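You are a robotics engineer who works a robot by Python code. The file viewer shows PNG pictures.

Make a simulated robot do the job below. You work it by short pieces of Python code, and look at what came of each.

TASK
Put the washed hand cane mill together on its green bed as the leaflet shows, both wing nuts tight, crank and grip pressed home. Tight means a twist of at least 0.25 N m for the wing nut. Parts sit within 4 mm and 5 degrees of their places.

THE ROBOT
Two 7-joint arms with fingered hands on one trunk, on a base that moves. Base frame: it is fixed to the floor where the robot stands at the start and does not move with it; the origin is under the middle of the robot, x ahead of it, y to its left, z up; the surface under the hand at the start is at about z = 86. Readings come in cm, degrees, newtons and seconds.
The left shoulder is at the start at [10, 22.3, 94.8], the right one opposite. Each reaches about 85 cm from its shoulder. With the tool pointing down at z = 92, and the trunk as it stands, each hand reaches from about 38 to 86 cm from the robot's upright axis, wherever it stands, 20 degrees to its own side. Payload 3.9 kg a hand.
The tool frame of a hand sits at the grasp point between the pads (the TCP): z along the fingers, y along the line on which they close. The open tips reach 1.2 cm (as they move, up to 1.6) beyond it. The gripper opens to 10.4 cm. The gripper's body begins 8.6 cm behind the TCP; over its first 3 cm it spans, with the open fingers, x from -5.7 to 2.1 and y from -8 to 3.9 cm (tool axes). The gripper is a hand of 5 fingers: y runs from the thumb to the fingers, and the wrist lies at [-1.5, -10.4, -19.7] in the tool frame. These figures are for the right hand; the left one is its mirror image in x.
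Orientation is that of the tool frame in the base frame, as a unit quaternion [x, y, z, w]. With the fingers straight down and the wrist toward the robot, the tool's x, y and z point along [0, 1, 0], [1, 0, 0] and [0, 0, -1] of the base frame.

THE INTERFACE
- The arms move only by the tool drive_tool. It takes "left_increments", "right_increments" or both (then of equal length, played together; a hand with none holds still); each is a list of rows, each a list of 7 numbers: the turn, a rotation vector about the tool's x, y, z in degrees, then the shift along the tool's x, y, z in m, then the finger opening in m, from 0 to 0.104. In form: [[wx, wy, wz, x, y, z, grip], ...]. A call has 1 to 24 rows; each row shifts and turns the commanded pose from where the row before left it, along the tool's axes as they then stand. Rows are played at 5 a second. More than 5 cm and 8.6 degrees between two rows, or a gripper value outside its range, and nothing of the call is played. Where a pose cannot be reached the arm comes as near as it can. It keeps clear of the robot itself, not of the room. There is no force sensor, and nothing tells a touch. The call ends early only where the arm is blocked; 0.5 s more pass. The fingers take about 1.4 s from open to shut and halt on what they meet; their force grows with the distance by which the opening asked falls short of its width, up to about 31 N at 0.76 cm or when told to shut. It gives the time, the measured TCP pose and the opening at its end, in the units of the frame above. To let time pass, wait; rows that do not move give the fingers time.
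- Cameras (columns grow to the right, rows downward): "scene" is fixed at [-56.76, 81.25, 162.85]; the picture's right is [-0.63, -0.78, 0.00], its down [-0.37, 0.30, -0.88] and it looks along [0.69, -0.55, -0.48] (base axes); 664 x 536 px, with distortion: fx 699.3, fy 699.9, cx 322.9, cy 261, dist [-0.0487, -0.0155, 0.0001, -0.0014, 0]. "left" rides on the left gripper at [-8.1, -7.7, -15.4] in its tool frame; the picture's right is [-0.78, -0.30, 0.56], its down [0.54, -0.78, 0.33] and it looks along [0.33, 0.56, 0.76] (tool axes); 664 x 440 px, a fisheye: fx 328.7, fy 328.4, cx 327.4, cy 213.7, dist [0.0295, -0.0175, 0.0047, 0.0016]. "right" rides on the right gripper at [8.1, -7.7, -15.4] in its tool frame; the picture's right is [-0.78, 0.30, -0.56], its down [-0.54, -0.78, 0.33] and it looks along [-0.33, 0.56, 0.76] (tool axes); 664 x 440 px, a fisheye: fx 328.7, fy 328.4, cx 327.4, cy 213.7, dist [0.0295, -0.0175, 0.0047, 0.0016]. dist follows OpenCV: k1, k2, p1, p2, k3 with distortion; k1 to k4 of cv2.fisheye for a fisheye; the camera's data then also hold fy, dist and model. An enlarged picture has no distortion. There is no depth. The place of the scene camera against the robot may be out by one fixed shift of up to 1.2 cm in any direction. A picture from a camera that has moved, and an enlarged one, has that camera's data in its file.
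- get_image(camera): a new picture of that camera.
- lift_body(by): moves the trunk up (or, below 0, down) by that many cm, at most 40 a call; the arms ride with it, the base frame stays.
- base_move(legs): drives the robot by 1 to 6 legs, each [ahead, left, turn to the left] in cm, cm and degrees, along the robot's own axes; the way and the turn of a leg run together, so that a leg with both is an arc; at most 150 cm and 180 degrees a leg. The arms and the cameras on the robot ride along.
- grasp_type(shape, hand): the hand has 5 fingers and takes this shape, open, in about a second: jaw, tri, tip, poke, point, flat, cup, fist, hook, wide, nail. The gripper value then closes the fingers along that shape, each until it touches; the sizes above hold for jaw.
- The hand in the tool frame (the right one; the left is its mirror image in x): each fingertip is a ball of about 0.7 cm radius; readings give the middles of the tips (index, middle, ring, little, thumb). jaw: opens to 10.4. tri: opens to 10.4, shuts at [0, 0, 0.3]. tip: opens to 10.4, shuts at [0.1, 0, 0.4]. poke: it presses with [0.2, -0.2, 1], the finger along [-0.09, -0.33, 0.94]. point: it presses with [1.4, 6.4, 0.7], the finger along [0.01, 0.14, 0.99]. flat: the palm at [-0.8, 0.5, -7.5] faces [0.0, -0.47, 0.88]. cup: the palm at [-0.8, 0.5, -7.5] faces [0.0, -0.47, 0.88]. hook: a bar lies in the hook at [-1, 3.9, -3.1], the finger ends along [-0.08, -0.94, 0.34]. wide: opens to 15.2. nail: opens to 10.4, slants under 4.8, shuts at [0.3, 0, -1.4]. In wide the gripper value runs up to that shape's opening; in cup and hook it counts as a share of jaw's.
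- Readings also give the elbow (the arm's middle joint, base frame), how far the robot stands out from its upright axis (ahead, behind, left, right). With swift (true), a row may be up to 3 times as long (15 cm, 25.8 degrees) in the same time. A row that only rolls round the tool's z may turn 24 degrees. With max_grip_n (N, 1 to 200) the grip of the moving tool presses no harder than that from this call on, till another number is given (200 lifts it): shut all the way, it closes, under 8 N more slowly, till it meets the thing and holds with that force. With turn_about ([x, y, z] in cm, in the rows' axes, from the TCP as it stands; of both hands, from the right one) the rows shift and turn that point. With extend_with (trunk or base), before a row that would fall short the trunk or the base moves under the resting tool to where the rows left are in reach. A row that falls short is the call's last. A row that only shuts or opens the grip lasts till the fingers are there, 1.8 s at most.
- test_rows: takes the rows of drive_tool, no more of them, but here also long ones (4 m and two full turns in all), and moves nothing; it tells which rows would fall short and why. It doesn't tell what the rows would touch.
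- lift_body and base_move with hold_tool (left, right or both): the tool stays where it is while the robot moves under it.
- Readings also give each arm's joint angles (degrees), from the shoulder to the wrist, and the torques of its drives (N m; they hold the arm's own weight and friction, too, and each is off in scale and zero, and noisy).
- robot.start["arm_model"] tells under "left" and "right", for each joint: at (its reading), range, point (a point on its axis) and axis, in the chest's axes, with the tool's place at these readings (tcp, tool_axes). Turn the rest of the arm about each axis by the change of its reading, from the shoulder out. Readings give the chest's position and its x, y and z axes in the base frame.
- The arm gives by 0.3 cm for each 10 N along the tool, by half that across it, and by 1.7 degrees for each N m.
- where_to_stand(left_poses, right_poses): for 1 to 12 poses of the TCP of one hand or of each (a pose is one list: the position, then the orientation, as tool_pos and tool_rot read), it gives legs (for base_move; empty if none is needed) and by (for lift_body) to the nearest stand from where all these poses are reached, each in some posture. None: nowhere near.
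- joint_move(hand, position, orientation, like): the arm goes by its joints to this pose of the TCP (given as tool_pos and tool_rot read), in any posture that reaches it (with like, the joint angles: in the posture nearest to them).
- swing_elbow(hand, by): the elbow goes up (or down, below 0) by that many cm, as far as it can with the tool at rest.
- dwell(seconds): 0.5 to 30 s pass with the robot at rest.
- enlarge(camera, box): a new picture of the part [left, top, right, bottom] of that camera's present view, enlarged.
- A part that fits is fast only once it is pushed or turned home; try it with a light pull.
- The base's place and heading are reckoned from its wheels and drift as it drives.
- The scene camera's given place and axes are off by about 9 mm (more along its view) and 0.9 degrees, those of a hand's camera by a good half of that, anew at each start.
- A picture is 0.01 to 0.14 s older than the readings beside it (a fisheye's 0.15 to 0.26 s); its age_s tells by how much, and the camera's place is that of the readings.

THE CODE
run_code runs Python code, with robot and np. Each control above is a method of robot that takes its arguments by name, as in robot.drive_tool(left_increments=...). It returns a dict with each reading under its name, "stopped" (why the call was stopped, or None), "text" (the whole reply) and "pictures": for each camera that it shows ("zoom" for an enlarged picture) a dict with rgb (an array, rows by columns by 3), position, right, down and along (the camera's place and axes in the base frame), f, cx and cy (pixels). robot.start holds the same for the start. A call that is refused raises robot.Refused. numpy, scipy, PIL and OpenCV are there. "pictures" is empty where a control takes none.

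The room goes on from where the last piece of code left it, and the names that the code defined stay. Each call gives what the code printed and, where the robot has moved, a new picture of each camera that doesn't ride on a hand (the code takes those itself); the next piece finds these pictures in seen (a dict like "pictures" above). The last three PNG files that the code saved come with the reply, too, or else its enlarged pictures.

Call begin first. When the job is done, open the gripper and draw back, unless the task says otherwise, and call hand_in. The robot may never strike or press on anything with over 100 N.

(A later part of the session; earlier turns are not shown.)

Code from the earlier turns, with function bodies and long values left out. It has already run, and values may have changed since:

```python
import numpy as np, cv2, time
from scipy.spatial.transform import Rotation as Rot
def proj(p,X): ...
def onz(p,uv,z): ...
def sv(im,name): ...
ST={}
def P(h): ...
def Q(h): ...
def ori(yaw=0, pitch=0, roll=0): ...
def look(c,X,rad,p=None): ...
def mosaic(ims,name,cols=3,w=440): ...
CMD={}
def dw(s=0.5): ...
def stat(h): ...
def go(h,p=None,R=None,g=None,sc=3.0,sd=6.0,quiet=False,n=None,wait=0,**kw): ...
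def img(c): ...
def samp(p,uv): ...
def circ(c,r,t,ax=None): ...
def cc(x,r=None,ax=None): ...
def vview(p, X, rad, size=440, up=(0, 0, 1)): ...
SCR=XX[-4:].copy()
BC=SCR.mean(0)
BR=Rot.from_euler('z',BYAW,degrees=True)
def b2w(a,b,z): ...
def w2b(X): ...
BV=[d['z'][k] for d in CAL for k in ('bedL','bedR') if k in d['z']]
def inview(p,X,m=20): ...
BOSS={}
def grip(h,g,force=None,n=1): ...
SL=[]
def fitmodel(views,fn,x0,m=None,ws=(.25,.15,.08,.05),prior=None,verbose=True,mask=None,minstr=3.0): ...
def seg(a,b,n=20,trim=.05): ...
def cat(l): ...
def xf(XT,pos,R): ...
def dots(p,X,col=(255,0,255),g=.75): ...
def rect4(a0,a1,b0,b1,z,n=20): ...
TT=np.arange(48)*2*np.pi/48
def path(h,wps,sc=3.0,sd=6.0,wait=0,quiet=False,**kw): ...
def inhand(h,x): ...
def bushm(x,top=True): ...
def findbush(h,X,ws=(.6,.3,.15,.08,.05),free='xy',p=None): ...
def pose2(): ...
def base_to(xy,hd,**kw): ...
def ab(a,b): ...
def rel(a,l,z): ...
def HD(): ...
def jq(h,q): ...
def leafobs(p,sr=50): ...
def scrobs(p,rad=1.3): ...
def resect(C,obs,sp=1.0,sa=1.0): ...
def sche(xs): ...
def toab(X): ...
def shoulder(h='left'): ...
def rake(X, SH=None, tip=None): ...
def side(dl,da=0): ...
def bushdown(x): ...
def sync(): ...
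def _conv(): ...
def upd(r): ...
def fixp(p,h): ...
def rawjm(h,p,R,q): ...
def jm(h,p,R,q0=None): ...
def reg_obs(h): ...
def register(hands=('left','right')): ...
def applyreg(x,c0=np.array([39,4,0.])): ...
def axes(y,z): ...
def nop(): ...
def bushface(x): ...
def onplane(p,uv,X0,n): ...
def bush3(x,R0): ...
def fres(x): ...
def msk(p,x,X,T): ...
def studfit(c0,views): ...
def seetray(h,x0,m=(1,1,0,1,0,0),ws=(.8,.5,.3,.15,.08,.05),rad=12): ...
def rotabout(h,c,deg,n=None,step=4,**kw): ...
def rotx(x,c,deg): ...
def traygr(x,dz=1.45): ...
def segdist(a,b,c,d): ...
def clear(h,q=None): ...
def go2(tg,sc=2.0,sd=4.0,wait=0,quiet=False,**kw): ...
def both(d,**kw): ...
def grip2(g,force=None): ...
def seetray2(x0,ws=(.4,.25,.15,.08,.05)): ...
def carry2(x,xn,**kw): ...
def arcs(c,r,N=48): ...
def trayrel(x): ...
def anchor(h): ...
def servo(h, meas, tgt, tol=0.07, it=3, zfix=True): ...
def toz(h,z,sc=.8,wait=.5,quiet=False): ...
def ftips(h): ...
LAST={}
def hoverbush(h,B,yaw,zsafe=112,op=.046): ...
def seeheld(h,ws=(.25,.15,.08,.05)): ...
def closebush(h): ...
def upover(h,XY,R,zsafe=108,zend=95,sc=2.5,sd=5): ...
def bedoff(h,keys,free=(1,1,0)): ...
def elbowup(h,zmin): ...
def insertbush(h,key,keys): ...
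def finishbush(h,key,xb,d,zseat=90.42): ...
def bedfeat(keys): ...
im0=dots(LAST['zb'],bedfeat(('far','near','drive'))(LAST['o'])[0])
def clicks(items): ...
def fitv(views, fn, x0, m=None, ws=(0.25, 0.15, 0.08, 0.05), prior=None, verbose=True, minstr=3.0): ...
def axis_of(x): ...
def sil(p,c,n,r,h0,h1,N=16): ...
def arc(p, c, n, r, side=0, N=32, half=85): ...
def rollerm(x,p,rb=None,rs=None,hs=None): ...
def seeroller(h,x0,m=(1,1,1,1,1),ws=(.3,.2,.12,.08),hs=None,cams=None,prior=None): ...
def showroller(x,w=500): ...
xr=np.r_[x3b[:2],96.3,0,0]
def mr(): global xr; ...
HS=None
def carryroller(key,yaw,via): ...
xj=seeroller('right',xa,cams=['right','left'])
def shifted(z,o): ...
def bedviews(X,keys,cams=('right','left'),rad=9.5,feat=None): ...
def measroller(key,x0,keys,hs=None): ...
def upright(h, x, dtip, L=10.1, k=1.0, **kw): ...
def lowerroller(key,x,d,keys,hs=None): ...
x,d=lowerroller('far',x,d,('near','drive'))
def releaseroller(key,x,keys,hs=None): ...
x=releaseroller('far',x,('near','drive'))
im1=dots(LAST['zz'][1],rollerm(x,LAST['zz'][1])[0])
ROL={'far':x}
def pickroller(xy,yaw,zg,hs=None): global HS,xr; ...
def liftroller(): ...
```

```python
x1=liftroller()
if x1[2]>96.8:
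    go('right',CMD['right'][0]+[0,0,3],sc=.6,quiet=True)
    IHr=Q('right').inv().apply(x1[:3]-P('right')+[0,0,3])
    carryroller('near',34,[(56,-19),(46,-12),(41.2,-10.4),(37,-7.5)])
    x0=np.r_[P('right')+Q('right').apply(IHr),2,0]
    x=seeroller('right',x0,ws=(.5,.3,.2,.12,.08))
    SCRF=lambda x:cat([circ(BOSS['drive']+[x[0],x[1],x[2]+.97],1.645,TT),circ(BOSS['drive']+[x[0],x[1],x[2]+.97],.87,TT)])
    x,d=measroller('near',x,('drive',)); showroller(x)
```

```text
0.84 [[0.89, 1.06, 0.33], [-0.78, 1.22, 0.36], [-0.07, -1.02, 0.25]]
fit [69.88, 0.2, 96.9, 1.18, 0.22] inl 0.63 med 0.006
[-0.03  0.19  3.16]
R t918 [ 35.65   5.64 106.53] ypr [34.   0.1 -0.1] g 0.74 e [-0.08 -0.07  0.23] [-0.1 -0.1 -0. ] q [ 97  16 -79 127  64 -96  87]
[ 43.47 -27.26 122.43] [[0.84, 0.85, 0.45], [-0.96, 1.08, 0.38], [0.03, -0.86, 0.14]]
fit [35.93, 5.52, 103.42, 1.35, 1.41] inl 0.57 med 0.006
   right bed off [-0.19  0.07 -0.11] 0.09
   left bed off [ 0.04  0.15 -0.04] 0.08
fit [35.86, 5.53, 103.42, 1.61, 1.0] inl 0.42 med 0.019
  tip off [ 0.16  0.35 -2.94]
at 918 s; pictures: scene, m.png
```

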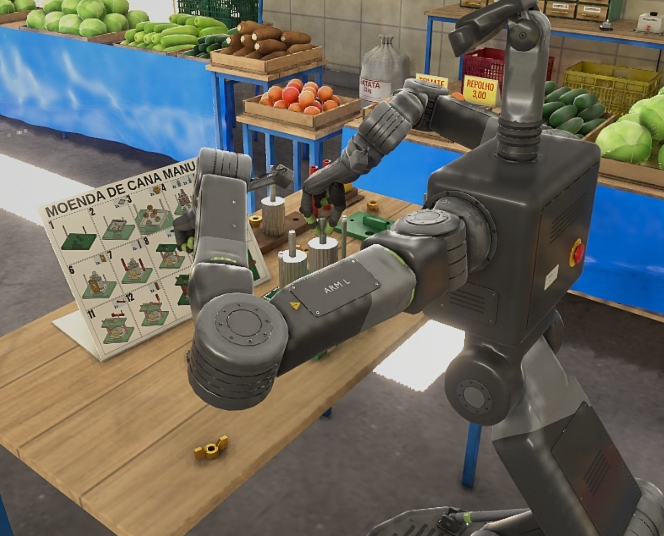

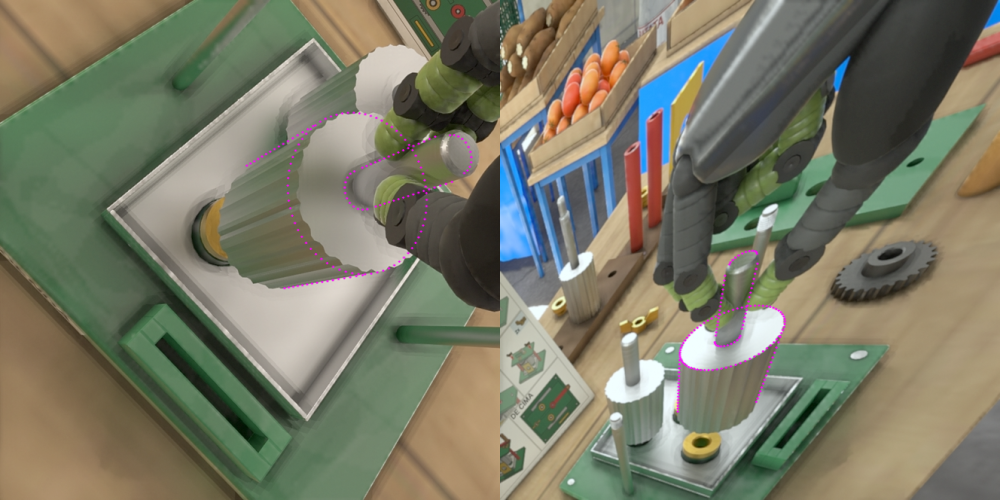

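```python
def bxf(XT): return xf(XT,np.r_[BC[:2],0],BR)
def holder(x): return bxf(cat([rect4(x[0]-x[1],x[0]+x[1],x[2]-x[3],x[2]+x[3],x[4],14),rect4(x[0]-x[5],x[0]+x[5],x[2]-x[6],x[2]+x[6],x[4],14)]))
c=w2b([31.28,-.33,90]); print(c)
VH=[p for p in BV if inview(p,[31.3,-.3,90],60)]; print(len(VH))
XH=fitmodel(VH,holder,[c[0],.33,c[1],3.6,90.0,1.13,4.45],ws=(.2,.12,.08,.05))
HOLD=holder(XH)
def fixedfeat(keys):
    base=cat([HOLD]+[circ(s-[0,0,.05],.5,TT[::3]) for s in SCR]+[bedfeat(keys)([0,0,-.05])]) if keys else cat([HOLD]+[circ(s-[0,0,.05],.5,TT[::3]) for s in SCR])
    return lambda x:(base[0]+x[:3],base[1])
def bedviews(X,keys,cams=('right','left'),rad=9.5,feat=None):
    out=[]
    for c in cams:
        p=img(c); z=look(c,X,rad,p); zb=look(c,b2w(-4,0,89),11,p)
        o=fitmodel([zb],feat or fixedfeat(keys),[0,0,0],(1,1,1),ws=(.3,.2,.1,.06),prior=[.15,.15,.15],verbose=False); print('  ',c,'bed off',o,'%.2f'%fitmodel.inl)
        out.append(shifted(z,o)); LAST['zb'+c]=shifted(zb,o)
    return out
x,d=measroller('near',x,('near',))
mosaic([dots(LAST['zb'+c],fixedfeat(('near',))(np.zeros(3))[0]) for c in ('right','left')],'m.png',2,600)
```

```text
[-8.64 -2.57 90.  ]
12
fit [-8.651, 0.349, -2.486, 3.55, 90.269, 1.09, 4.493] inl 0.67 med 0.009
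   right bed off [0.08 0.03 0.04] 0.47
   left bed off [0.05 0.2  0.05] 0.41
fit [35.85, 5.49, 103.36, 1.43, 1.38] inl 0.56 med 0.013
  tip off [ 0.14  0.46 -2.88]
at 918 s; pictures: m.png
```

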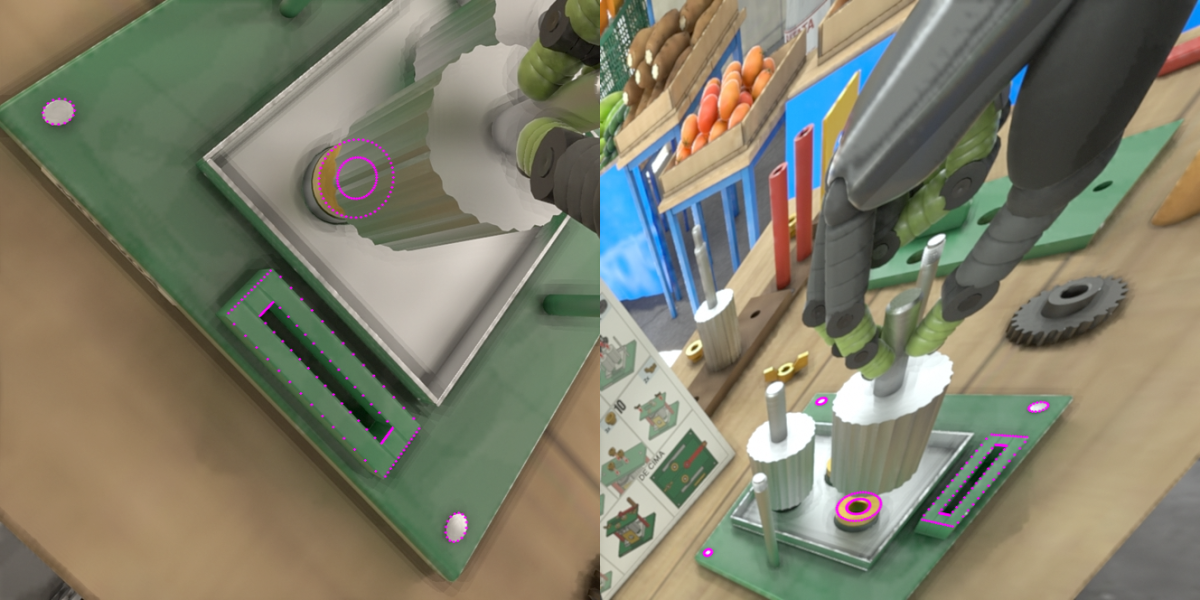

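```python
def alignroller(key,x,d,keys,hs=None):
    x=upright('right',x,d+[0,0,.6])
    for i in range(4):
        x,d=measroller(key,x,keys,hs)
        if np.linalg.norm(d[:2])<.1: break
        x=upright('right',x,np.r_[d[:2]*.9,d[2]+.5],k=.7)
    return x,d
x,d=alignroller('near',x,d,('near',))
x,d=lowerroller('near',x,d,('near',)); showroller(x,450)
```

```text
right bed off [0.09 0.16 0.14] 0.45
   left bed off [0.04 0.21 0.06] 0.34
fit [35.8, 5.76, 101.0, 0.83, -0.81] inl 0.53 med 0.014
  tip off [ 0.07 -0.2  -0.52]
   right bed off [ 0.04  0.11 -0.03] 0.44
   left bed off [0.05 0.21 0.06] 0.36
fit [35.74, 5.62, 100.97, 0.23, 0.18] inl 0.48 med 0.019
  tip off [ 0.04  0.11 -0.48]
   right bed off [ 0.   -0.05  0.08] 0.46
   left bed off [0.05 0.21 0.06] 0.33
fit [35.68, 5.77, 101.0, 0.45, 0.2] inl 0.49 med 0.018
  tip off [ 0.13 -0.04 -0.51]
   right bed off [-0.03  0.19 -0.03] 0.46
   left bed off [0.05 0.22 0.07] 0.35
fit [35.71, 5.68, 101.0, 0.46, 0.02] inl 0.50 med 0.018
  tip off [ 0.1   0.03 -0.51]
   right bed off [0.04 0.01 0.04] 0.47
   left bed off [0.05 0.21 0.05] 0.32
fit [35.71, 5.66, 99.88, -0.33, 0.3] inl 0.47 med 0.020
  tip off [-0.04  0.1   0.61]
[-0.09  0.02  3.1 ]
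   right bed off [-0.08  0.01  0.01] 0.46
   left bed off [0.04 0.19 0.04] 0.29
fit [35.72, 5.75, 98.44, -0.44, 0.44] inl 0.44 med 0.018
  tip off [-0.06  0.03  2.05]
[-0.24  0.08  3.23]
at 930 s; pictures: scene, m.png
```

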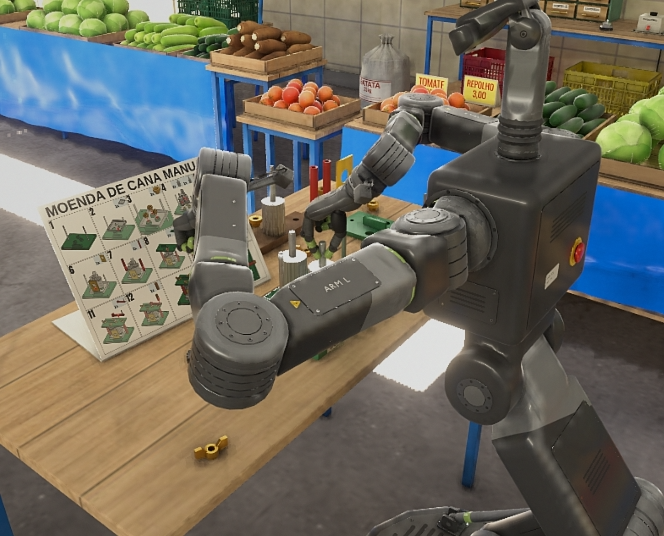

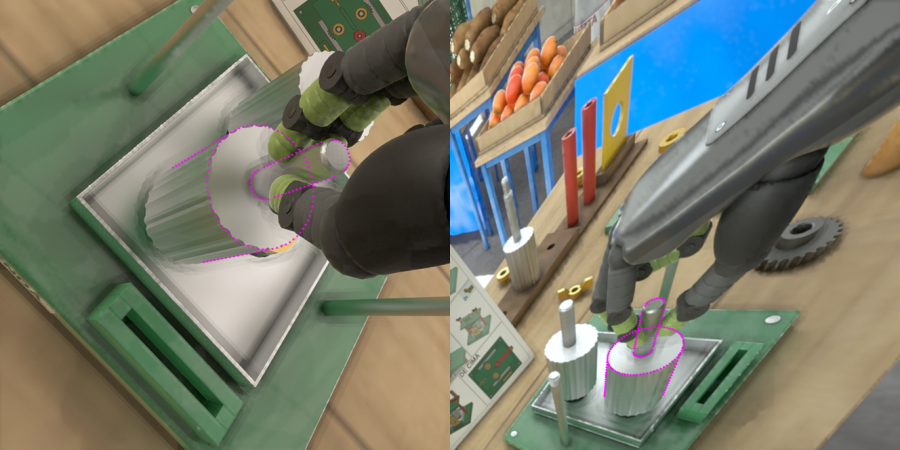

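```python
x=releaseroller('near',x,()); ROL['near']=x; im1=dots(LAST['zz'][0],rollerm(x,LAST['zz'][0])[0])
pickroller([71.88,-8.15],30,101.2,hs=6.8)
x1=liftroller()
mosaic([im1,dots(LAST['zz'][0],rollerm(x1,LAST['zz'][0],hs=6.8)[0])],'m.png',2,450)
```

```text
right bed off [-0.01  0.05 -0.01] 0.61
   left bed off [0.01 0.04 0.15] 0.45
fit [35.75, 5.76, 98.3, 0.0, 0.07] inl 0.61 med 0.012
  tip off [-0.02 -0.04  2.19]
R t940 [ 71.89  -8.48 105.13] ypr [30.2 -0.1 -0.1] g 2.28 e [ 0.01 -0.33  0.03] [-0.1  0.1  0.2] q [ 89  31 -74  68  70 -68  19]
[ 42.72 -35.97 118.63]
fit [71.95, -8.02, 96.3, 0.0, 0.0] inl 0.49 med 0.004
  servo [0.36 0.19]
fit [71.85, -8.04, 96.3, 0.0, 0.0] inl 0.59 med 0.008
  servo [-0.1 -0. ]
R t944 [ 71.77  -7.93 101.  ] ypr [30.2 -0.2 -0.1] g 2.28 e [-0.09 -0.14 -0.09] [-0.2  0.1  0.2] q [ 86  32 -76  69  69 -64  21]
fit [71.82, -7.97, 96.3, 0.0, 0.0] inl 0.57 med 0.005
  servo [-0.06 -0.08]
0.81 [[0.81, 0.85, 0.33], [-0.84, 1.17, 0.44], [0.0, -1.1, 0.34]]
fit [72.35, -8.11, 96.79, -4.54, 0.32] inl 0.38 med 0.021
[-0.44  0.36  5.32]
at 949 s; pictures: scene, m.png
```

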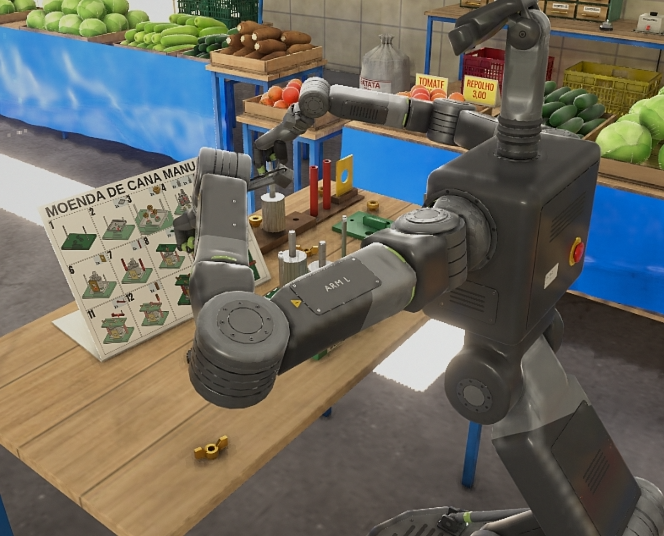

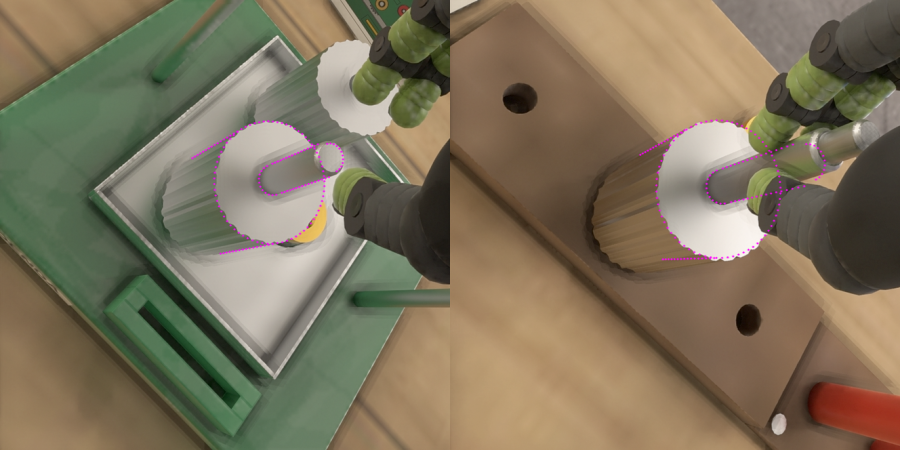

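```python
_rollerm=rollerm
def rollerm(x,p,rb=None,rs=None,hs=None):
    b=_rollerm(x,p,rb,rs,hs)
    if hs==6.8:
        c=np.array(x[:3]); n=axis_of(x); return cat([b,sil(p,c,n,.53,7.0,8.5,6),arc(p,c+n*8.8,n,.42,1,10)])
    return b
z=LAST['zz'][0]
for dz in (0,.5,1.0):
    x1=fitv([z],lambda x,p:rollerm(x,p,hs=6.8),xr+[0,0,dz,0,0],ws=(.2,.12,.08),prior=[.3,.3,.5,2,2])
zs=look('scene',xr[:3],9)
mosaic([dots(z,rollerm(x1,z,hs=6.8)[0]),dots(zs,rollerm(x1,zs,hs=6.8)[0])],'m.png',2,500)
```

```text
fit [72.09, -8.07, 95.71, 1.45, 0.31] inl 0.36 med 0.010
fit [72.0, -8.04, 96.57, -0.33, 0.84] inl 0.39 med 0.012
fit [72.04, -8.04, 97.2, -0.05, 0.72] inl 0.43 med 0.012
at 949 s; pictures: m.png
```

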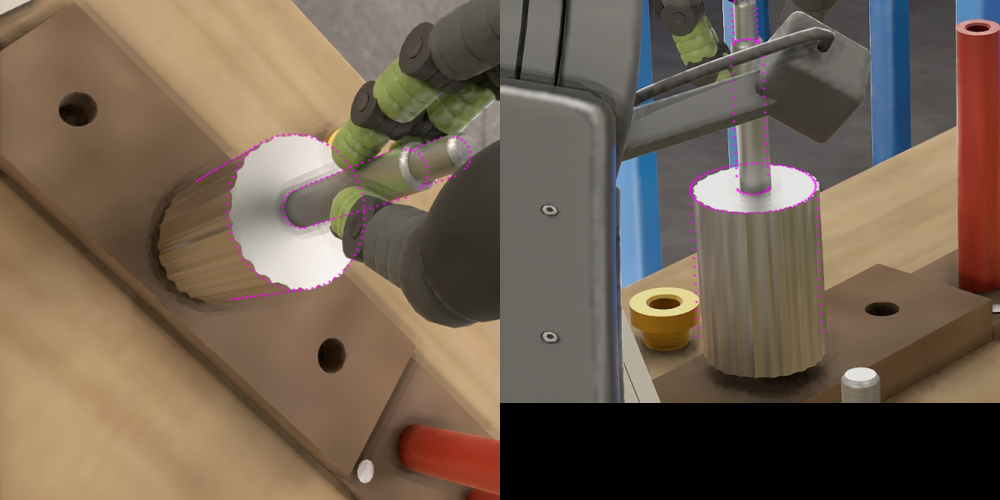

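```python
go('right',CMD['right'][0]+[0,0,3],sc=.6,wait=.5,quiet=True); print(ftips('right'))
R=ori(24); wps=[(np.r_[CMD['right'][0][:2],108.5],CMD['right'][1])]+[(np.r_[ab(*v),108.5],R) for v in [(56,-22),(46.5,-12.5),(42.5,-10.4),(39.9,-9.0)]]
path('right',wps,sc=1.3,sd=3,wait=1); print(ST['right_elbow'],ftips('right'))
x0=np.r_[P('right')-[0.15,0,5.05],2,0]
zz=bedviews(np.r_[BOSS['drive'][:2],100],()); LAST['zz']=zz; LAST['hs']=6.8
x=fitv(zz,lambda x,p:rollerm(x,p,hs=6.8),x0,ws=(.5,.35,.2,.12,.08)); showroller(x,600)
```

```text
[[0.94, 0.77, 0.44], [-0.95, 1.11, 0.4], [-0.03, -1.04, 0.15]]
R t960 [ 40.9    1.06 108.45] ypr [24.1 -0.2  0. ] g 0.72 e [ 0.01  0.09 -0.05] [-0.   0.2  0.1] q [ 96  25 -76 125  66 -99  85]
[ 43.05 -32.43 122.07] [[0.85, 0.78, 0.33], [-0.84, 1.09, 0.46], [-0.03, -1.04, 0.15]]
   right bed off [-0.01 -0.03  0.01] 0.57
   left bed off [0.01 0.04 0.17] 0.48
fit [40.88, 0.85, 103.41, 2.58, -0.22] inl 0.53 med 0.018
at 960 s; pictures: scene, m.png
```

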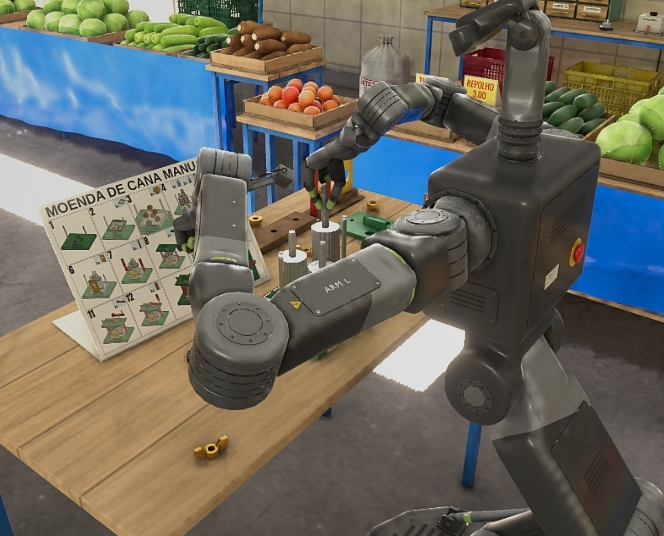

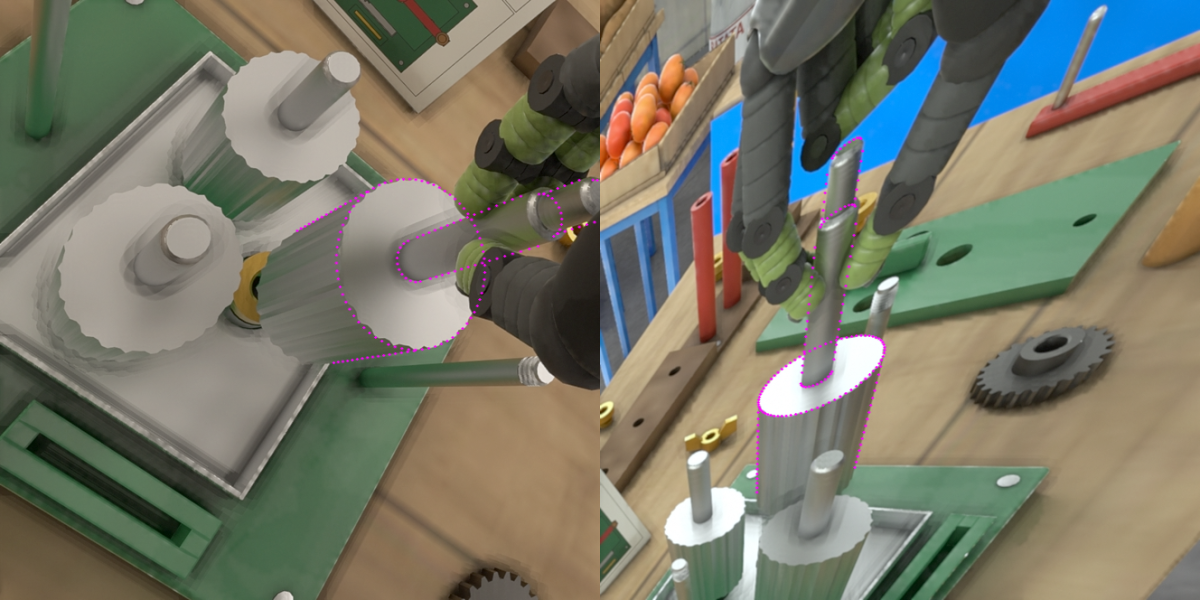

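```python
x=upright('right',x,np.array([0,0,-1.0]))
x,d=measroller('drive',x,(),6.8)
x,d=alignroller('drive',x,d,(),6.8)
x,d=lowerroller('drive',x,d,(),6.8); showroller(x,450)
```

```text
right bed off [ 0.08  0.04 -0.05] 0.56
   left bed off [0.01 0.03 0.16] 0.47
fit [40.32, 0.9, 102.46, 0.43, 0.4] inl 0.54 med 0.016
  tip off [ 0.22  1.21 -1.97]
   right bed off [0.13 0.14 0.06] 0.57
   left bed off [0.01 0.03 0.16] 0.42
fit [40.46, 1.84, 101.23, 0.44, 1.16] inl 0.49 med 0.019
  tip off [ 0.08  0.41 -0.74]
   right bed off [0.17 0.09 0.09] 0.59
   left bed off [0.01 0.03 0.15] 0.43
fit [40.48, 2.0, 100.85, 0.45, 0.02] inl 0.52 med 0.016
  tip off [ 0.06  0.05 -0.36]
   right bed off [ 0.02  0.06 -0.08] 0.61
   left bed off [0.01 0.03 0.15] 0.41
fit [40.47, 2.12, 99.87, 0.49, -0.35] inl 0.49 med 0.022
  tip off [ 0.07 -0.13  0.62]
[-0.13 -0.26  5.06]
   right bed off [0.06 0.05 0.  ] 0.61
   left bed off [0.01 0.05 0.17] 0.39
fit [40.52, 1.99, 98.51, 0.42, -0.41] inl 0.52 med 0.018
  tip off [ 0.02 -0.02  1.98]
[-0.11 -0.24  5.05]
at 969 s; pictures: scene, m.png
```

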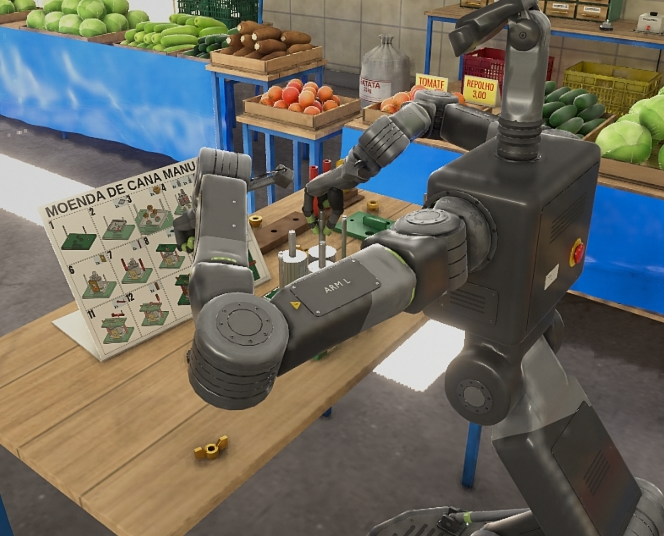

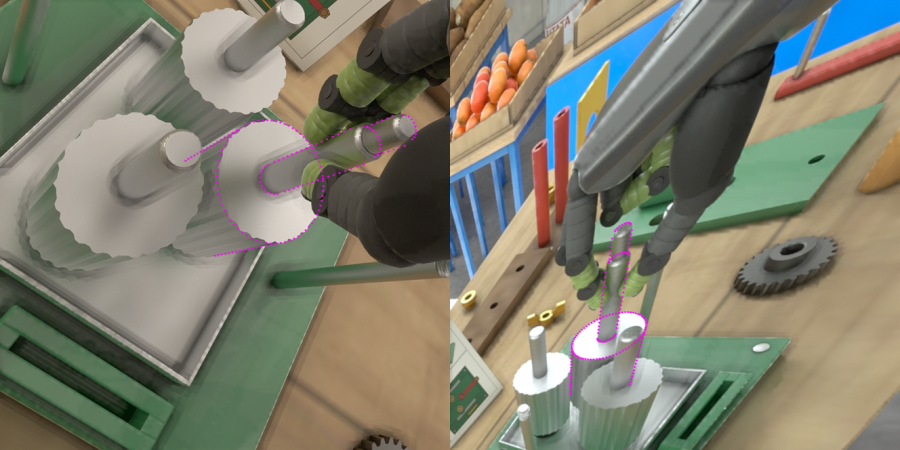

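```python
x=releaseroller('drive',x,(),6.8); ROL['drive']=x
path('right',[(np.r_[CMD['right'][0][:2],113],ori(24)),(np.r_[ab(46,-14),113],ori(24))],wait=.6)
zz=bedviews(np.r_[ab(40,-4),99],(),cams=('right',),rad=10)
for k in ROL: ROL[k]=fitv(zz,lambda x,p:rollerm(x,p,hs=6.8 if k=='drive' else None),ROL[k],ws=(.15,.08),prior=[.2,.2,.2,1,1])
VG=[d['z']['gL'] for d in SL if 'gL' in d['z']]
def gearm(x,p,g):
    c=np.array(x[:3]); n=axis_of(x)
    return cat([arc(p,c,n,g[0],0,48),arc(p,c,n,g[1],0,32),arc(p,c-n*g[2],n,g[0],-1,20)])
xg=fitv(VG,lambda x,p:gearm(x,p,x[5:]),[39.2,30.3,88.4,0,0,1.3,.85,1.3],[1,1,1,0,0,1,1,1],ws=(.3,.2,.12,.08))
pp=SL[1]['z']['gL']; xg1=fitv([pp],lambda x,p:gearm(x,p,x[5:]),xg,[1,1,0,0,0,1,1,1],ws=(.15,.08))
vv=vview(pp,xg[:3]-[0,0,1],4,600)
mosaic([dots(zz[0],np.vstack([rollerm(ROL[k],zz[0],hs=6.8 if k=='drive' else None)[0] for k in ROL])),dots(vv,np.vstack([gearm(xg1,vv,xg1[5:])[0],cc(np.r_[xg1[:2],87.1,3.25]),cc(np.r_[xg1[:2],86,3.25])]))],'m.png',2,600)
```

```text
right bed off [ 0.17 -0.03  0.01] 0.59
   left bed off [-0.01  0.01  0.13] 0.42
fit [40.52, 2.06, 98.32, 0.11, -0.03] inl 0.55 med 0.016
  tip off [-0.04 -0.02  2.17]
R t977 [ 48.15  -2.56 112.93] ypr [24.2  0.1 -0.2] g 2.16 e [ 0.13 -0.15 -0.07] [-0.1 -0.2  0.2] q [100  33 -73 116  70 -94  68]
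   right bed off [0.13 0.08 0.03] 0.66
fit [42.99, 7.49, 98.25, 0.12, 0.25] inl 0.68 med 0.012
fit [35.72, 5.78, 98.16, 0.38, 0.22] inl 0.50 med 0.021
fit [40.54, 2.04, 98.18, -0.08, 0.13] inl 0.62 med 0.012
fit [39.34, 30.39, 88.31, 0.0, 0.0, 1.18, 1.06, 1.41] inl 0.24 med 0.024
fit [39.37, 30.43, 88.31, 0.0, 0.0, 1.13, 1.1, 1.58] inl 0.29 med 0.016
at 977 s; pictures: scene, m.png
```

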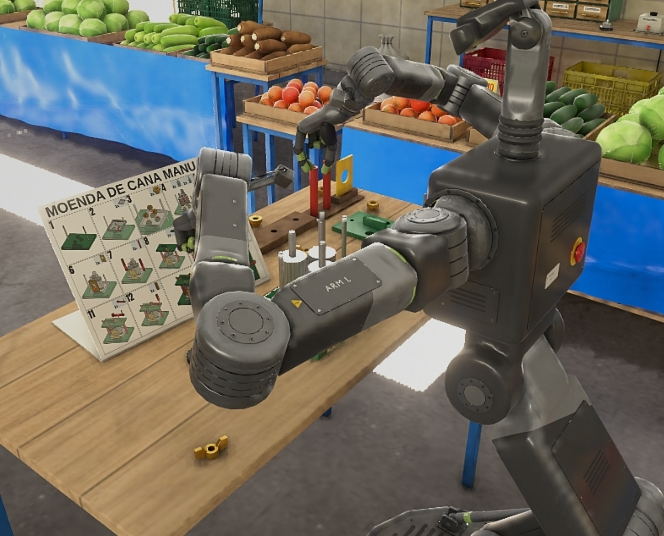

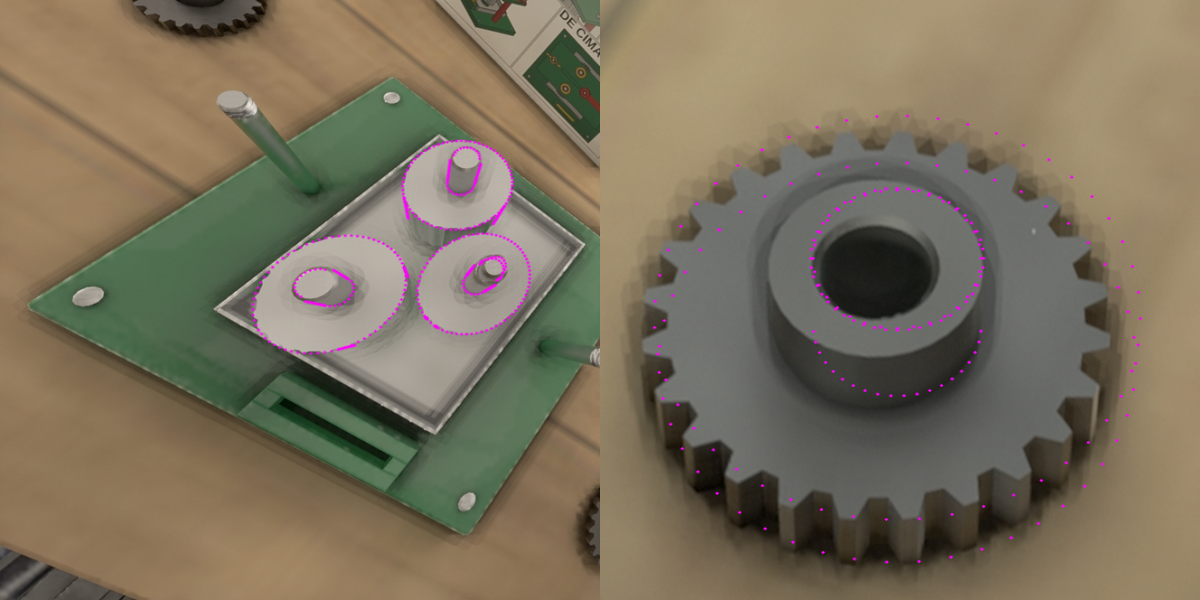

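```python
def Rn(n): return Rot.align_vectors([n],[[0,0,1]])[0]
def teeth(ph,ro,rr,wt,wb,N=24):
    l=[]
    for k in range(N):
        R=Rot.from_euler('z',ph+k*360/N,degrees=True)
        a=[rr,-wb,0]; b=[ro,-wt,0]; c=[ro,wt,0]; d=[rr,wb,0]
        X,T=cat([seg(a,b,1,.5),seg(b,c,1,.5),seg(c,d,1,.5)]); l.append((R.apply(X),R.apply(T)))
    return cat(l)
GD=[1.42,.86,1.3,3.2,2.8,.09,.25]
_T0={}
def gearm(x,p,g=None,tee=True):
    g=GD if g is None else g; c=np.array(x[:3]); n=axis_of(x)
    l=[arc(p,c,n,g[0],0,48),arc(p,c,n,g[1],0,32)]
    if tee:
        key=tuple(np.round(g[3:],6))
        if key not in _T0: _T0[key]=teeth(0,*g[3:])
        l.append(xf(_T0[key],c-n*g[2],Rn(n)*Rot.from_euler('z',x[5],degrees=True)))
    return cat(l)
def phase(p,x,r=3.0,part=None):
    c=np.array(x[:3])-axis_of(x)*GD[2]; t=np.radians(np.arange(0,360,.5)); R=Rn(axis_of(x)); u=np.c_[np.cos(t),np.sin(t),0*t]
    a=samp(p,proj(p,c+R.apply(u*r))); b=samp(p,proj(p,c+R.apply(u*2.55))); d=np.nan_to_num(np.minimum(np.linalg.norm(a-b,axis=1),25),nan=0)
    f=(-(d-d.mean())*np.exp(24j*t)).mean(); return np.degrees(np.angle(f))/24,abs(f)
c0=onz(vv,np.array([876-600,268.]),88.3)
xg=fitv([vv],lambda x,p:gearm(x,p,[x[6],x[7]],False),[*c0,0,0,0,1.42,.86],[1,1,0,0,0,0,1,1],ws=(.12,.08,.05))
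for pp in VG:
    xx=fitv([pp],lambda x,p:gearm(x,p,[x[6],x[7]],False),xg,[1,1,0,0,0,0,0,0],ws=(.2,.12,.08,.05),verbose=False); print(xx[:2],phase(pp,xx))
xg[5]=phase(vv,xg)[0]
xg=fitv([vv],lambda x,p:gearm(x,p,x[6:]),np.r_[xg,GD[2:]],[1,1,0,0,0,1,1,1,1,1,0,1,1],ws=(.1,.06,.04))
GD=list(xg[6:]); print(GD)
sv(dots(vv,gearm(xg,vv)[0]),'m.png')
```

```text
fit [39.5, 30.7, 88.3, 0.0, 0.0, 0.0, 1.4, 0.83] inl 0.97 med 0.002
[39.63 30.74] (np.float64(3.2324070248958505), np.float64(5.861551745986432))
[39.5 30.7] (np.float64(3.2872535785943673), np.float64(4.74572297065443))
[39.64 30.69] (np.float64(3.293207968899457), np.float64(3.937582817246))
[39.51 30.71] (np.float64(3.2675753805901997), np.float64(6.31708965644695))
fit [39.5, 30.7, 88.3, 0.0, 0.0, 3.23, 1.4, 0.83, 1.22, 3.2, 2.8, 0.09, 0.25] inl 0.85 med 0.004
[np.float64(1.401243589575174), np.float64(0.8344024286433973), np.float64(1.22271828557413), np.float64(3.2), np.float64(2.8), np.float64(0.09), np.float64(0.25)]
at 977 s; pictures: m.png
```

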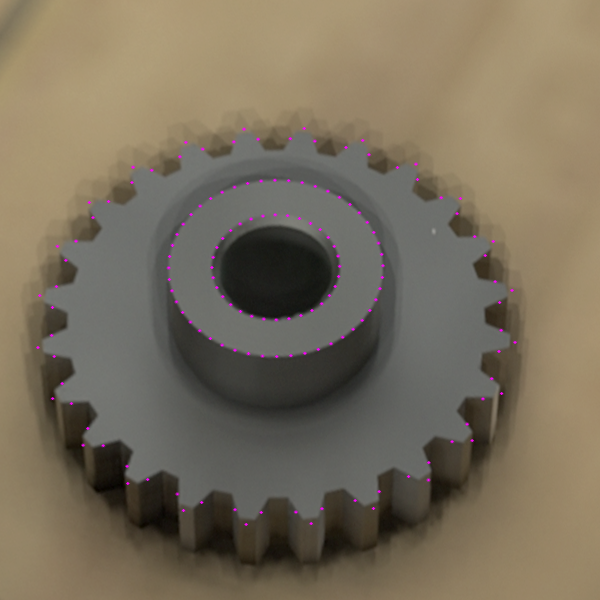

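```python
GD[3]=3.14; GD[5]=.075
def seegear(h,x0,m=(1,1,0,0,0,1),ws=(.25,.12,.08,.05),z=None,prior=None,shift=None):
    if z is None: z=look(h,np.array(x0[:3])-[0,0,1],4.6)
    if shift is not None: z=shifted(z,shift)
    LAST['z']=z; x=np.array(x0,float); m0=list(m[:2])+[0,0,0,0]
    x=fitv([z],lambda x,p:gearm(x,p,None,False),x,m0,ws=ws,verbose=False)
    if m[2]: x=fitv([z],lambda x,p:gearm(x,p,None,False),x,list(m[:5])+[0],ws=ws[1:],verbose=False,prior=[.2,.2,.2,3,3,1])
    x[5]=phase(z,x)[0]
    return fitv([z],gearm,x,m,ws=(.1,.06,.04),prior=[.3,.3,.2,5,5,3])
def hovergear(h,xy,yaw,zsafe=112):
    global xg
    R=ori(yaw); grip(h,.04,force=200); xg=np.r_[xy,88.3,0,0,0]
    path(h,[(np.r_[CMD[h][0][:2],zsafe],CMD[h][1]),(np.r_[xy,zsafe],R),(np.r_[xy,92],R)],wait=.5); print(clear(h))
    def m():
        global xg
        z=look(h,xg[:3]-[0,0,1],4.6)
        best=None
        for dx,dy in ([(0,0)] if m.n else [(0,0),(.4,0),(-.4,0),(0,.4),(0,-.4)]):
            x=fitv([z],lambda x,p:gearm(x,p,None,False),xg+[dx,dy,0,0,0,0],[1,1,0,0,0,0],ws=(.25,.12,.08,.05),verbose=False)
            if best is None or fitv.inl>best[0]: best=(fitv.inl,x)
        m.n+=1; xg=seegear(h,best[1],z=z); return xg[:3]
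    m.n=0
    X=m(); go(h,np.r_[CMD[h][0][:2]+X[:2]-P(h)[:2],CMD[h][0][2]-2],sc=1,wait=.5,quiet=True); servo(h,m,[0,.05],tol=.2,it=1)
    toz(h,88.3); servo(h,m,[0,.05],tol=.1,it=2); stat(h)
def closegear(h):
    if abs(P(h)[2]-88.27)>.12: toz(h,88.27,quiet=True)
    grip(h,.016,force=4); dw(); grip(h,.016,force=9); dw(); print(ST[h+'_grip_width'],ftips(h))
    go(h,CMD[h][0]+[0,0,1.5],sc=.6,wait=.5,quiet=True)
    x=seegear(h,np.r_[P(h)+[0,0,.03],0,0,0],(1,1,1,1,1,1)); print('in hand',Q(h).inv().apply(x[:3]-P(h))); return x
hovergear('right',[39.5,-20.4],45)
im0=dots(LAST['z'],gearm(xg,LAST['z'])[0])
if fitv.inl>.4:
    x=closegear('right')
mosaic([im0,dots(LAST['z'],gearm(x,LAST['z'])[0])],'m.png',2,500)
```

```text
Traceback (most recent call last):
  File "code115", line 31, in <module>
    hovergear('right',[39.5,-20.4],45)
    ~~~~~~~~~^^^^^^^^^^^^^^^^^^^^^^^^^
  File "code115", line 14, in hovergear
    path(h,[(np.r_[CMD[h][0][:2],zsafe],CMD[h][1]),(np.r_[xy,zsafe],R),(np.r_[xy,92],R)],wait=.5); print(clear(h))
    ~~~~^^^^^^^^^^^^^^^^^^^^^^^^^^^^^^^^^^^^^^^^^^^^^^^^^^^^^^^^^^^^^^^^^^^^^^^^^^^^^^^^^^^^^^^^^
RuntimeError: right hand would fall short: row 3 (row 3: joint 4 at its end (1 is at the shoulder); short by 13.8 cm and 0.0 degrees; another posture of the arm reaches the last pose; with extend_with the robot looks for a place from which the rows are in reach)
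at 978 s; pictures: scene
```

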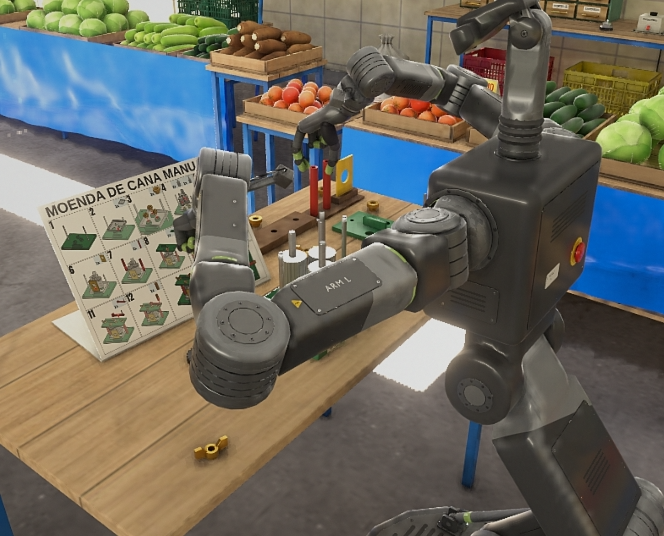

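```python
def rebase(a,b,lift=0):
    r=base_to(ab(a,b),14)
    if lift: upd(robot.lift_body(by=lift)); sync()
def reg2(h='right'):
    p=img(h); zb=look(h,b2w(0,0,89),15,p); ft=fixedfeat(())(np.zeros(3)); c0=np.array([39,4,0.])
    def fn(x):
        Rz=Rot.from_euler('z',x[2],degrees=True); return Rz.apply(ft[0]-c0)+c0+[x[0],x[1],0],Rz.apply(ft[1])
    x=fitmodel([zb],fn,[0,0,0],ws=(.35,.2,.1,.06)); Ri=Rot.from_euler('z',-x[2],degrees=True); t=-Ri.apply([x[0],x[1],0]); applyreg([t[0],t[1],-x[2]])
path('left',[(np.r_[ab(42,26),114],ori(0))],quiet=True)
rebase(-6,-7)
path('left',[(np.r_[ab(39,22),110],ori(-10))],quiet=True); path('right',[(np.r_[ab(46,-14),114],ori(35))],wait=.6)
register(); reg2(); anchor('left'); anchor('right')
hovergear('right',[39.5,-20.4],55)
im0=dots(LAST['z'],gearm(xg,LAST['z'])[0])
if fitv.inl>.4:
    x=closegear('right')
mosaic([im0,dots(LAST['z'],gearm(x,LAST['z'])[0])],'m.png',2,500)
```

```text
base [-4.09 -8.45 13.66] [50.6, 36.2, 61.6, 45.6]
R t984 [ 48.07  -2.57 114.12] ypr [34.9  0.1  0.1] g 3.86 e [ 0.05 -0.16  0.12] [ 0.1 -0.1 -0.1] q [ 97  32 -71  98  72 -84  44]
n 95
register [-0.01  0.05  0.08] mrad 1.103529972574222
fit [0.055, 0.095, 0.111] inl 0.66 med 0.012
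L t985 [ 32.4   30.96 110.03] ypr [-10.   -0.1  -0.1] g 4.21 e [-0.   -0.02 -0.03] [-0.1  0.1 -0. ] q [ 83  71 -60 114  85 -77  19]
R t987 [ 48.    -2.7  114.18] ypr [35.2 -0.   0. ] g 3.86 e [-0.01 -0.08  0.04] [0.  0.  0.2] q [ 96  31 -70  97  71 -85  43]
R t993 [ 39.63 -20.21  92.15] ypr [55.1 -0.2 -0.1] g 3.86 e [0.13 0.19 0.15] [-0.2  0.1  0.1] q [ 65  72 -73 125  70 -51  14]
({'L': [39.4, 36.0, 35.9], 'R': [21.6, 17.4, 19.9]}, 'elbow z 114')
fit [39.63, -20.4, 88.3, 0.0, 0.0, 2.44] inl 0.91 med 0.004
fit [39.69, -20.47, 88.3, 0.0, 0.0, 2.36] inl 0.83 med 0.004
  servo [-0.2   0.16]
fit [39.54, -20.49, 88.3, 0.0, 0.0, 2.37] inl 0.85 med 0.004
  servo [ 0.16 -0.2 ]
R t997 [ 39.71 -20.48  88.34] ypr [55.1  0.3 -0. ] g 3.98 e [-0.01  0.09  0.17] [ 0.2 -0.2  0.1] q [ 60  71 -75 122  65 -46  13]
fit [39.69, -20.51, 88.3, 0.0, 0.0, 2.74] inl 0.70 med 0.010
  servo [-0.   -0.09]
R t997 [ 39.71 -20.48  88.34] ypr [55.1  0.3 -0. ] g 3.98 e [-0.01  0.09  0.17] [ 0.2 -0.2  0.1] q [ 60  71 -75 122  65 -46  13]
3.52 [[0.94, 2.65, 0.48], [-0.9, 2.3, 0.32], [-0.12, -2.6, 0.17]]
fit [39.53, -20.42, 89.67, 0.91, 2.61, 6.36] inl 0.28 med 0.012
in hand [ 0.16 -0.03  0.03]
at 1001 s; pictures: scene, m.png
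```

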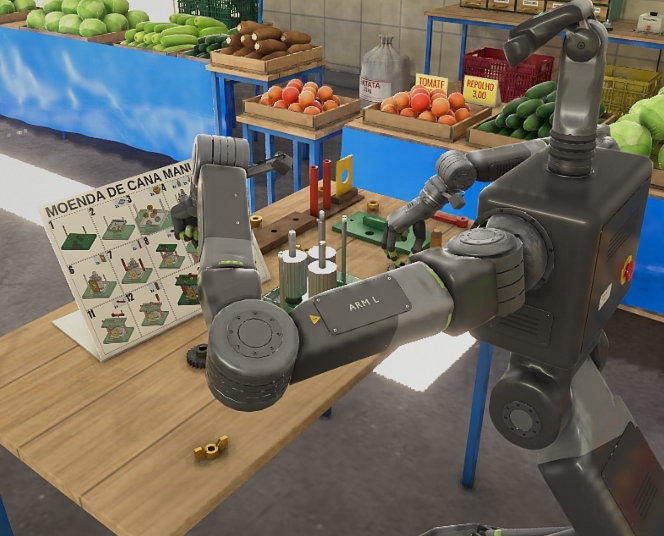

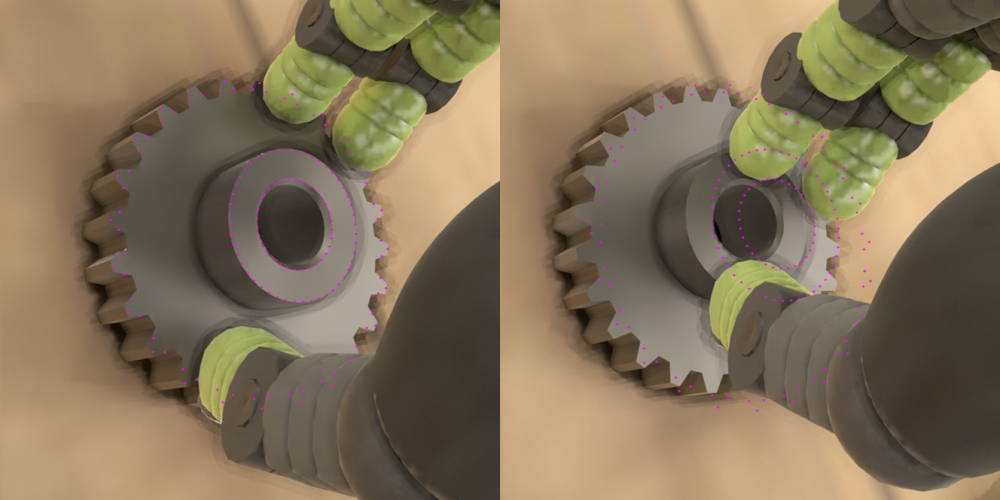

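```python
def closegear(h):
    toz(h,88.58,quiet=True); print(P(h))
    grip(h,.016,force=3); dw(); print(ST[h+'_grip_width'],ftips(h))
    if ST[h+'_grip_width']>3.1: print('stalled'); return None
    go(h,CMD[h][0]+[0,0,-.3],wait=.5,quiet=True); grip(h,.016,force=10); dw(); print(P(h),ST[h+'_grip_width'],ftips(h))
    go(h,CMD[h][0]+[0,0,1.5],sc=.6,wait=.5,quiet=True)
    x=seegear(h,np.r_[P(h)+[0,0,.0],0,0,0],(1,1,1,1,1,1)); print('in hand',Q(h).inv().apply(x[:3]-P(h))); return x
grip('right',.04,force=200); dw()
xg=seegear('right',xg)
def mg(h):
    global xg
    xg=seegear(h,xg); return xg[:3]
toz('right',88.9); servo('right',lambda:mg('right'),[0,.05],tol=.1,it=2)
x=closegear('right')
sv(dots(LAST['z'],gearm(x,LAST['z'])[0]),'m.png')
```

```text
fit [39.81, -20.14, 88.3, 0.0, 0.0, 0.71] inl 0.80 med 0.004
R t1004 [ 39.76 -20.47  89.05] ypr [55.  -0.1  0.1] g 3.75 e [0.04 0.1  0.17] [-0.1  0.1 -0. ] q [ 60  71 -74 123  66 -47  13]
fit [39.93, -20.04, 88.3, 0.0, 0.0, 0.71] inl 0.82 med 0.004
  servo [0.11 0.4 ]
fit [39.97, -20.04, 88.3, 0.0, 0.0, 0.8] inl 0.82 med 0.006
  servo [-0.1   0.09]
fit [39.74, -20.22, 88.3, 0.0, 0.0, 0.69] inl 0.84 med 0.004
  servo [ 0.13 -0.31]
[ 40.02 -20.15  88.6 ]
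2.36 [[0.93, 1.91, 0.41], [-0.91, 1.8, 0.3], [-0.05, -1.95, 0.24]]
[ 39.95 -20.08  88.4 ] 2.27 [[0.94, 1.87, 0.43], [-0.86, 1.73, 0.25], [0.05, -1.81, 0.31]]
fit [40.07, -20.01, 89.7, -1.95, 1.5, 1.03] inl 0.66 med 0.004
in hand [0.01 0.13 0.05]
at 1013 s; pictures: scene, m.png
```

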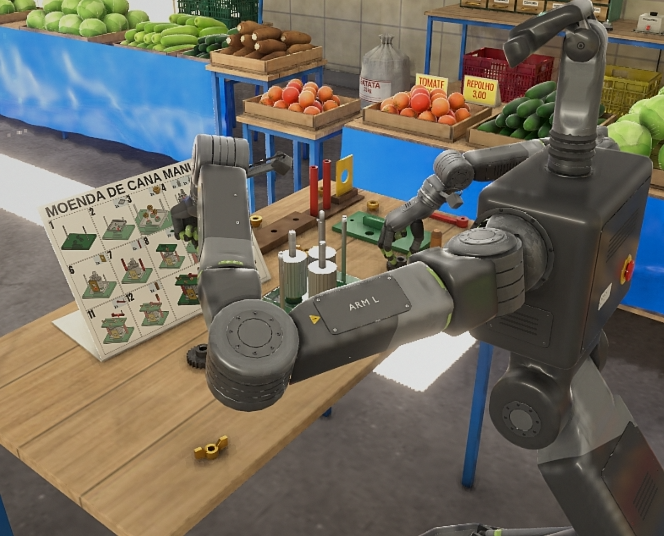

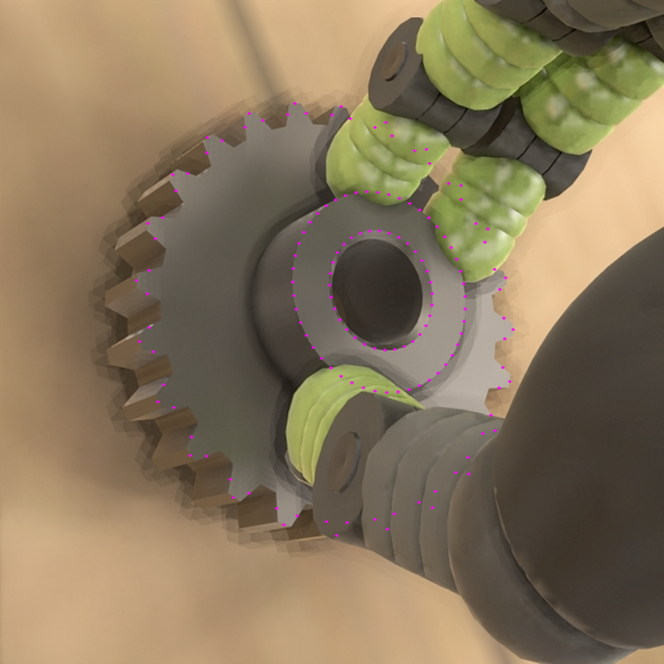

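```python
dw(5); x=seegear('right',x,(1,1,1,1,1,1)); ih=Q('right').inv().apply(x[:3]-P('right')); print(ih,ftips('right'))
if ih[2]<.2:
    path('right',[(np.r_[CMD['right'][0][:2],111.5],CMD['right'][1]),(np.r_[ROL['drive'][:2],111.5],ori(30))],sc=2,sd=4,wait=.5)
def measgear(h,key,x0=None,top=None):
    p=img(h); zb=look(h,b2w(-4,0,89),12,p)
    o=fitmodel([zb],fixedfeat(()),[0,0,0],(1,1,1),ws=(.3,.2,.1,.06),prior=[.15,.15,.15],verbose=False); print('  bed off',o,'%.2f'%fitmodel.inl)
    x0=np.r_[P(h)+Q(h).apply(IHg)-o,TILT,0]
    z=look(h,P(h)-[0,0,1],4.6,p); x=seegear(h,x0,(1,1,1,1,1,1),z=z,shift=o); LAST['o']=o
    print('  in hand',Q(h).inv().apply(x[:3]+o-P(h)))
    bot=x[:3]-axis_of(x)*2.3; d=np.r_[ROL[key][:2],TOP[key]]-bot; print('  off',d); return x,d
TOP={'drive':106.9,'far':103.55,'near':103.55}; IHg=ih; TILT=[0,0]
x,d=measgear('right','drive')
zl=look('left',np.r_[ROL['drive'][:2],107],5); zs=look('scene',np.r_[ROL['drive'][:2],107],5)
mk=lambda z:np.vstack([gearm(x,z)[0],rollerm(ROL['drive'],z,hs=6.8)[0]])
mosaic([dots(LAST['z'],mk(LAST['z'])),dots(zl,mk(zl)),dots(zs,mk(zs))],'m.png',3,500)
```

```text
fit [40.04, -19.99, 89.66, -0.78, 0.54, 0.47] inl 0.72 med 0.005
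[0.04 0.12 0.08] [[0.87, 1.77, 0.4], [-0.86, 1.73, 0.25], [0.07, -1.85, 0.34]]
R t1025 [ 40.35   2.13 111.3 ] ypr [30.2 -0.1 -0.3] g 2.09 e [-0.2   0.09 -0.2 ] [-0.3 -0.1  0.2] q [ 96  24 -72 109  65 -92  64]
  bed off [ 0.08 -0.08 -0.08] 0.61
fit [40.38, 2.33, 111.0, -0.36, 0.34, 5.99] inl 0.76 med 0.004
  in hand [0.05 0.17 0.37]
  off [ 0.14 -0.28 -1.8 ]
at 1025 s; pictures: scene, m.png
```

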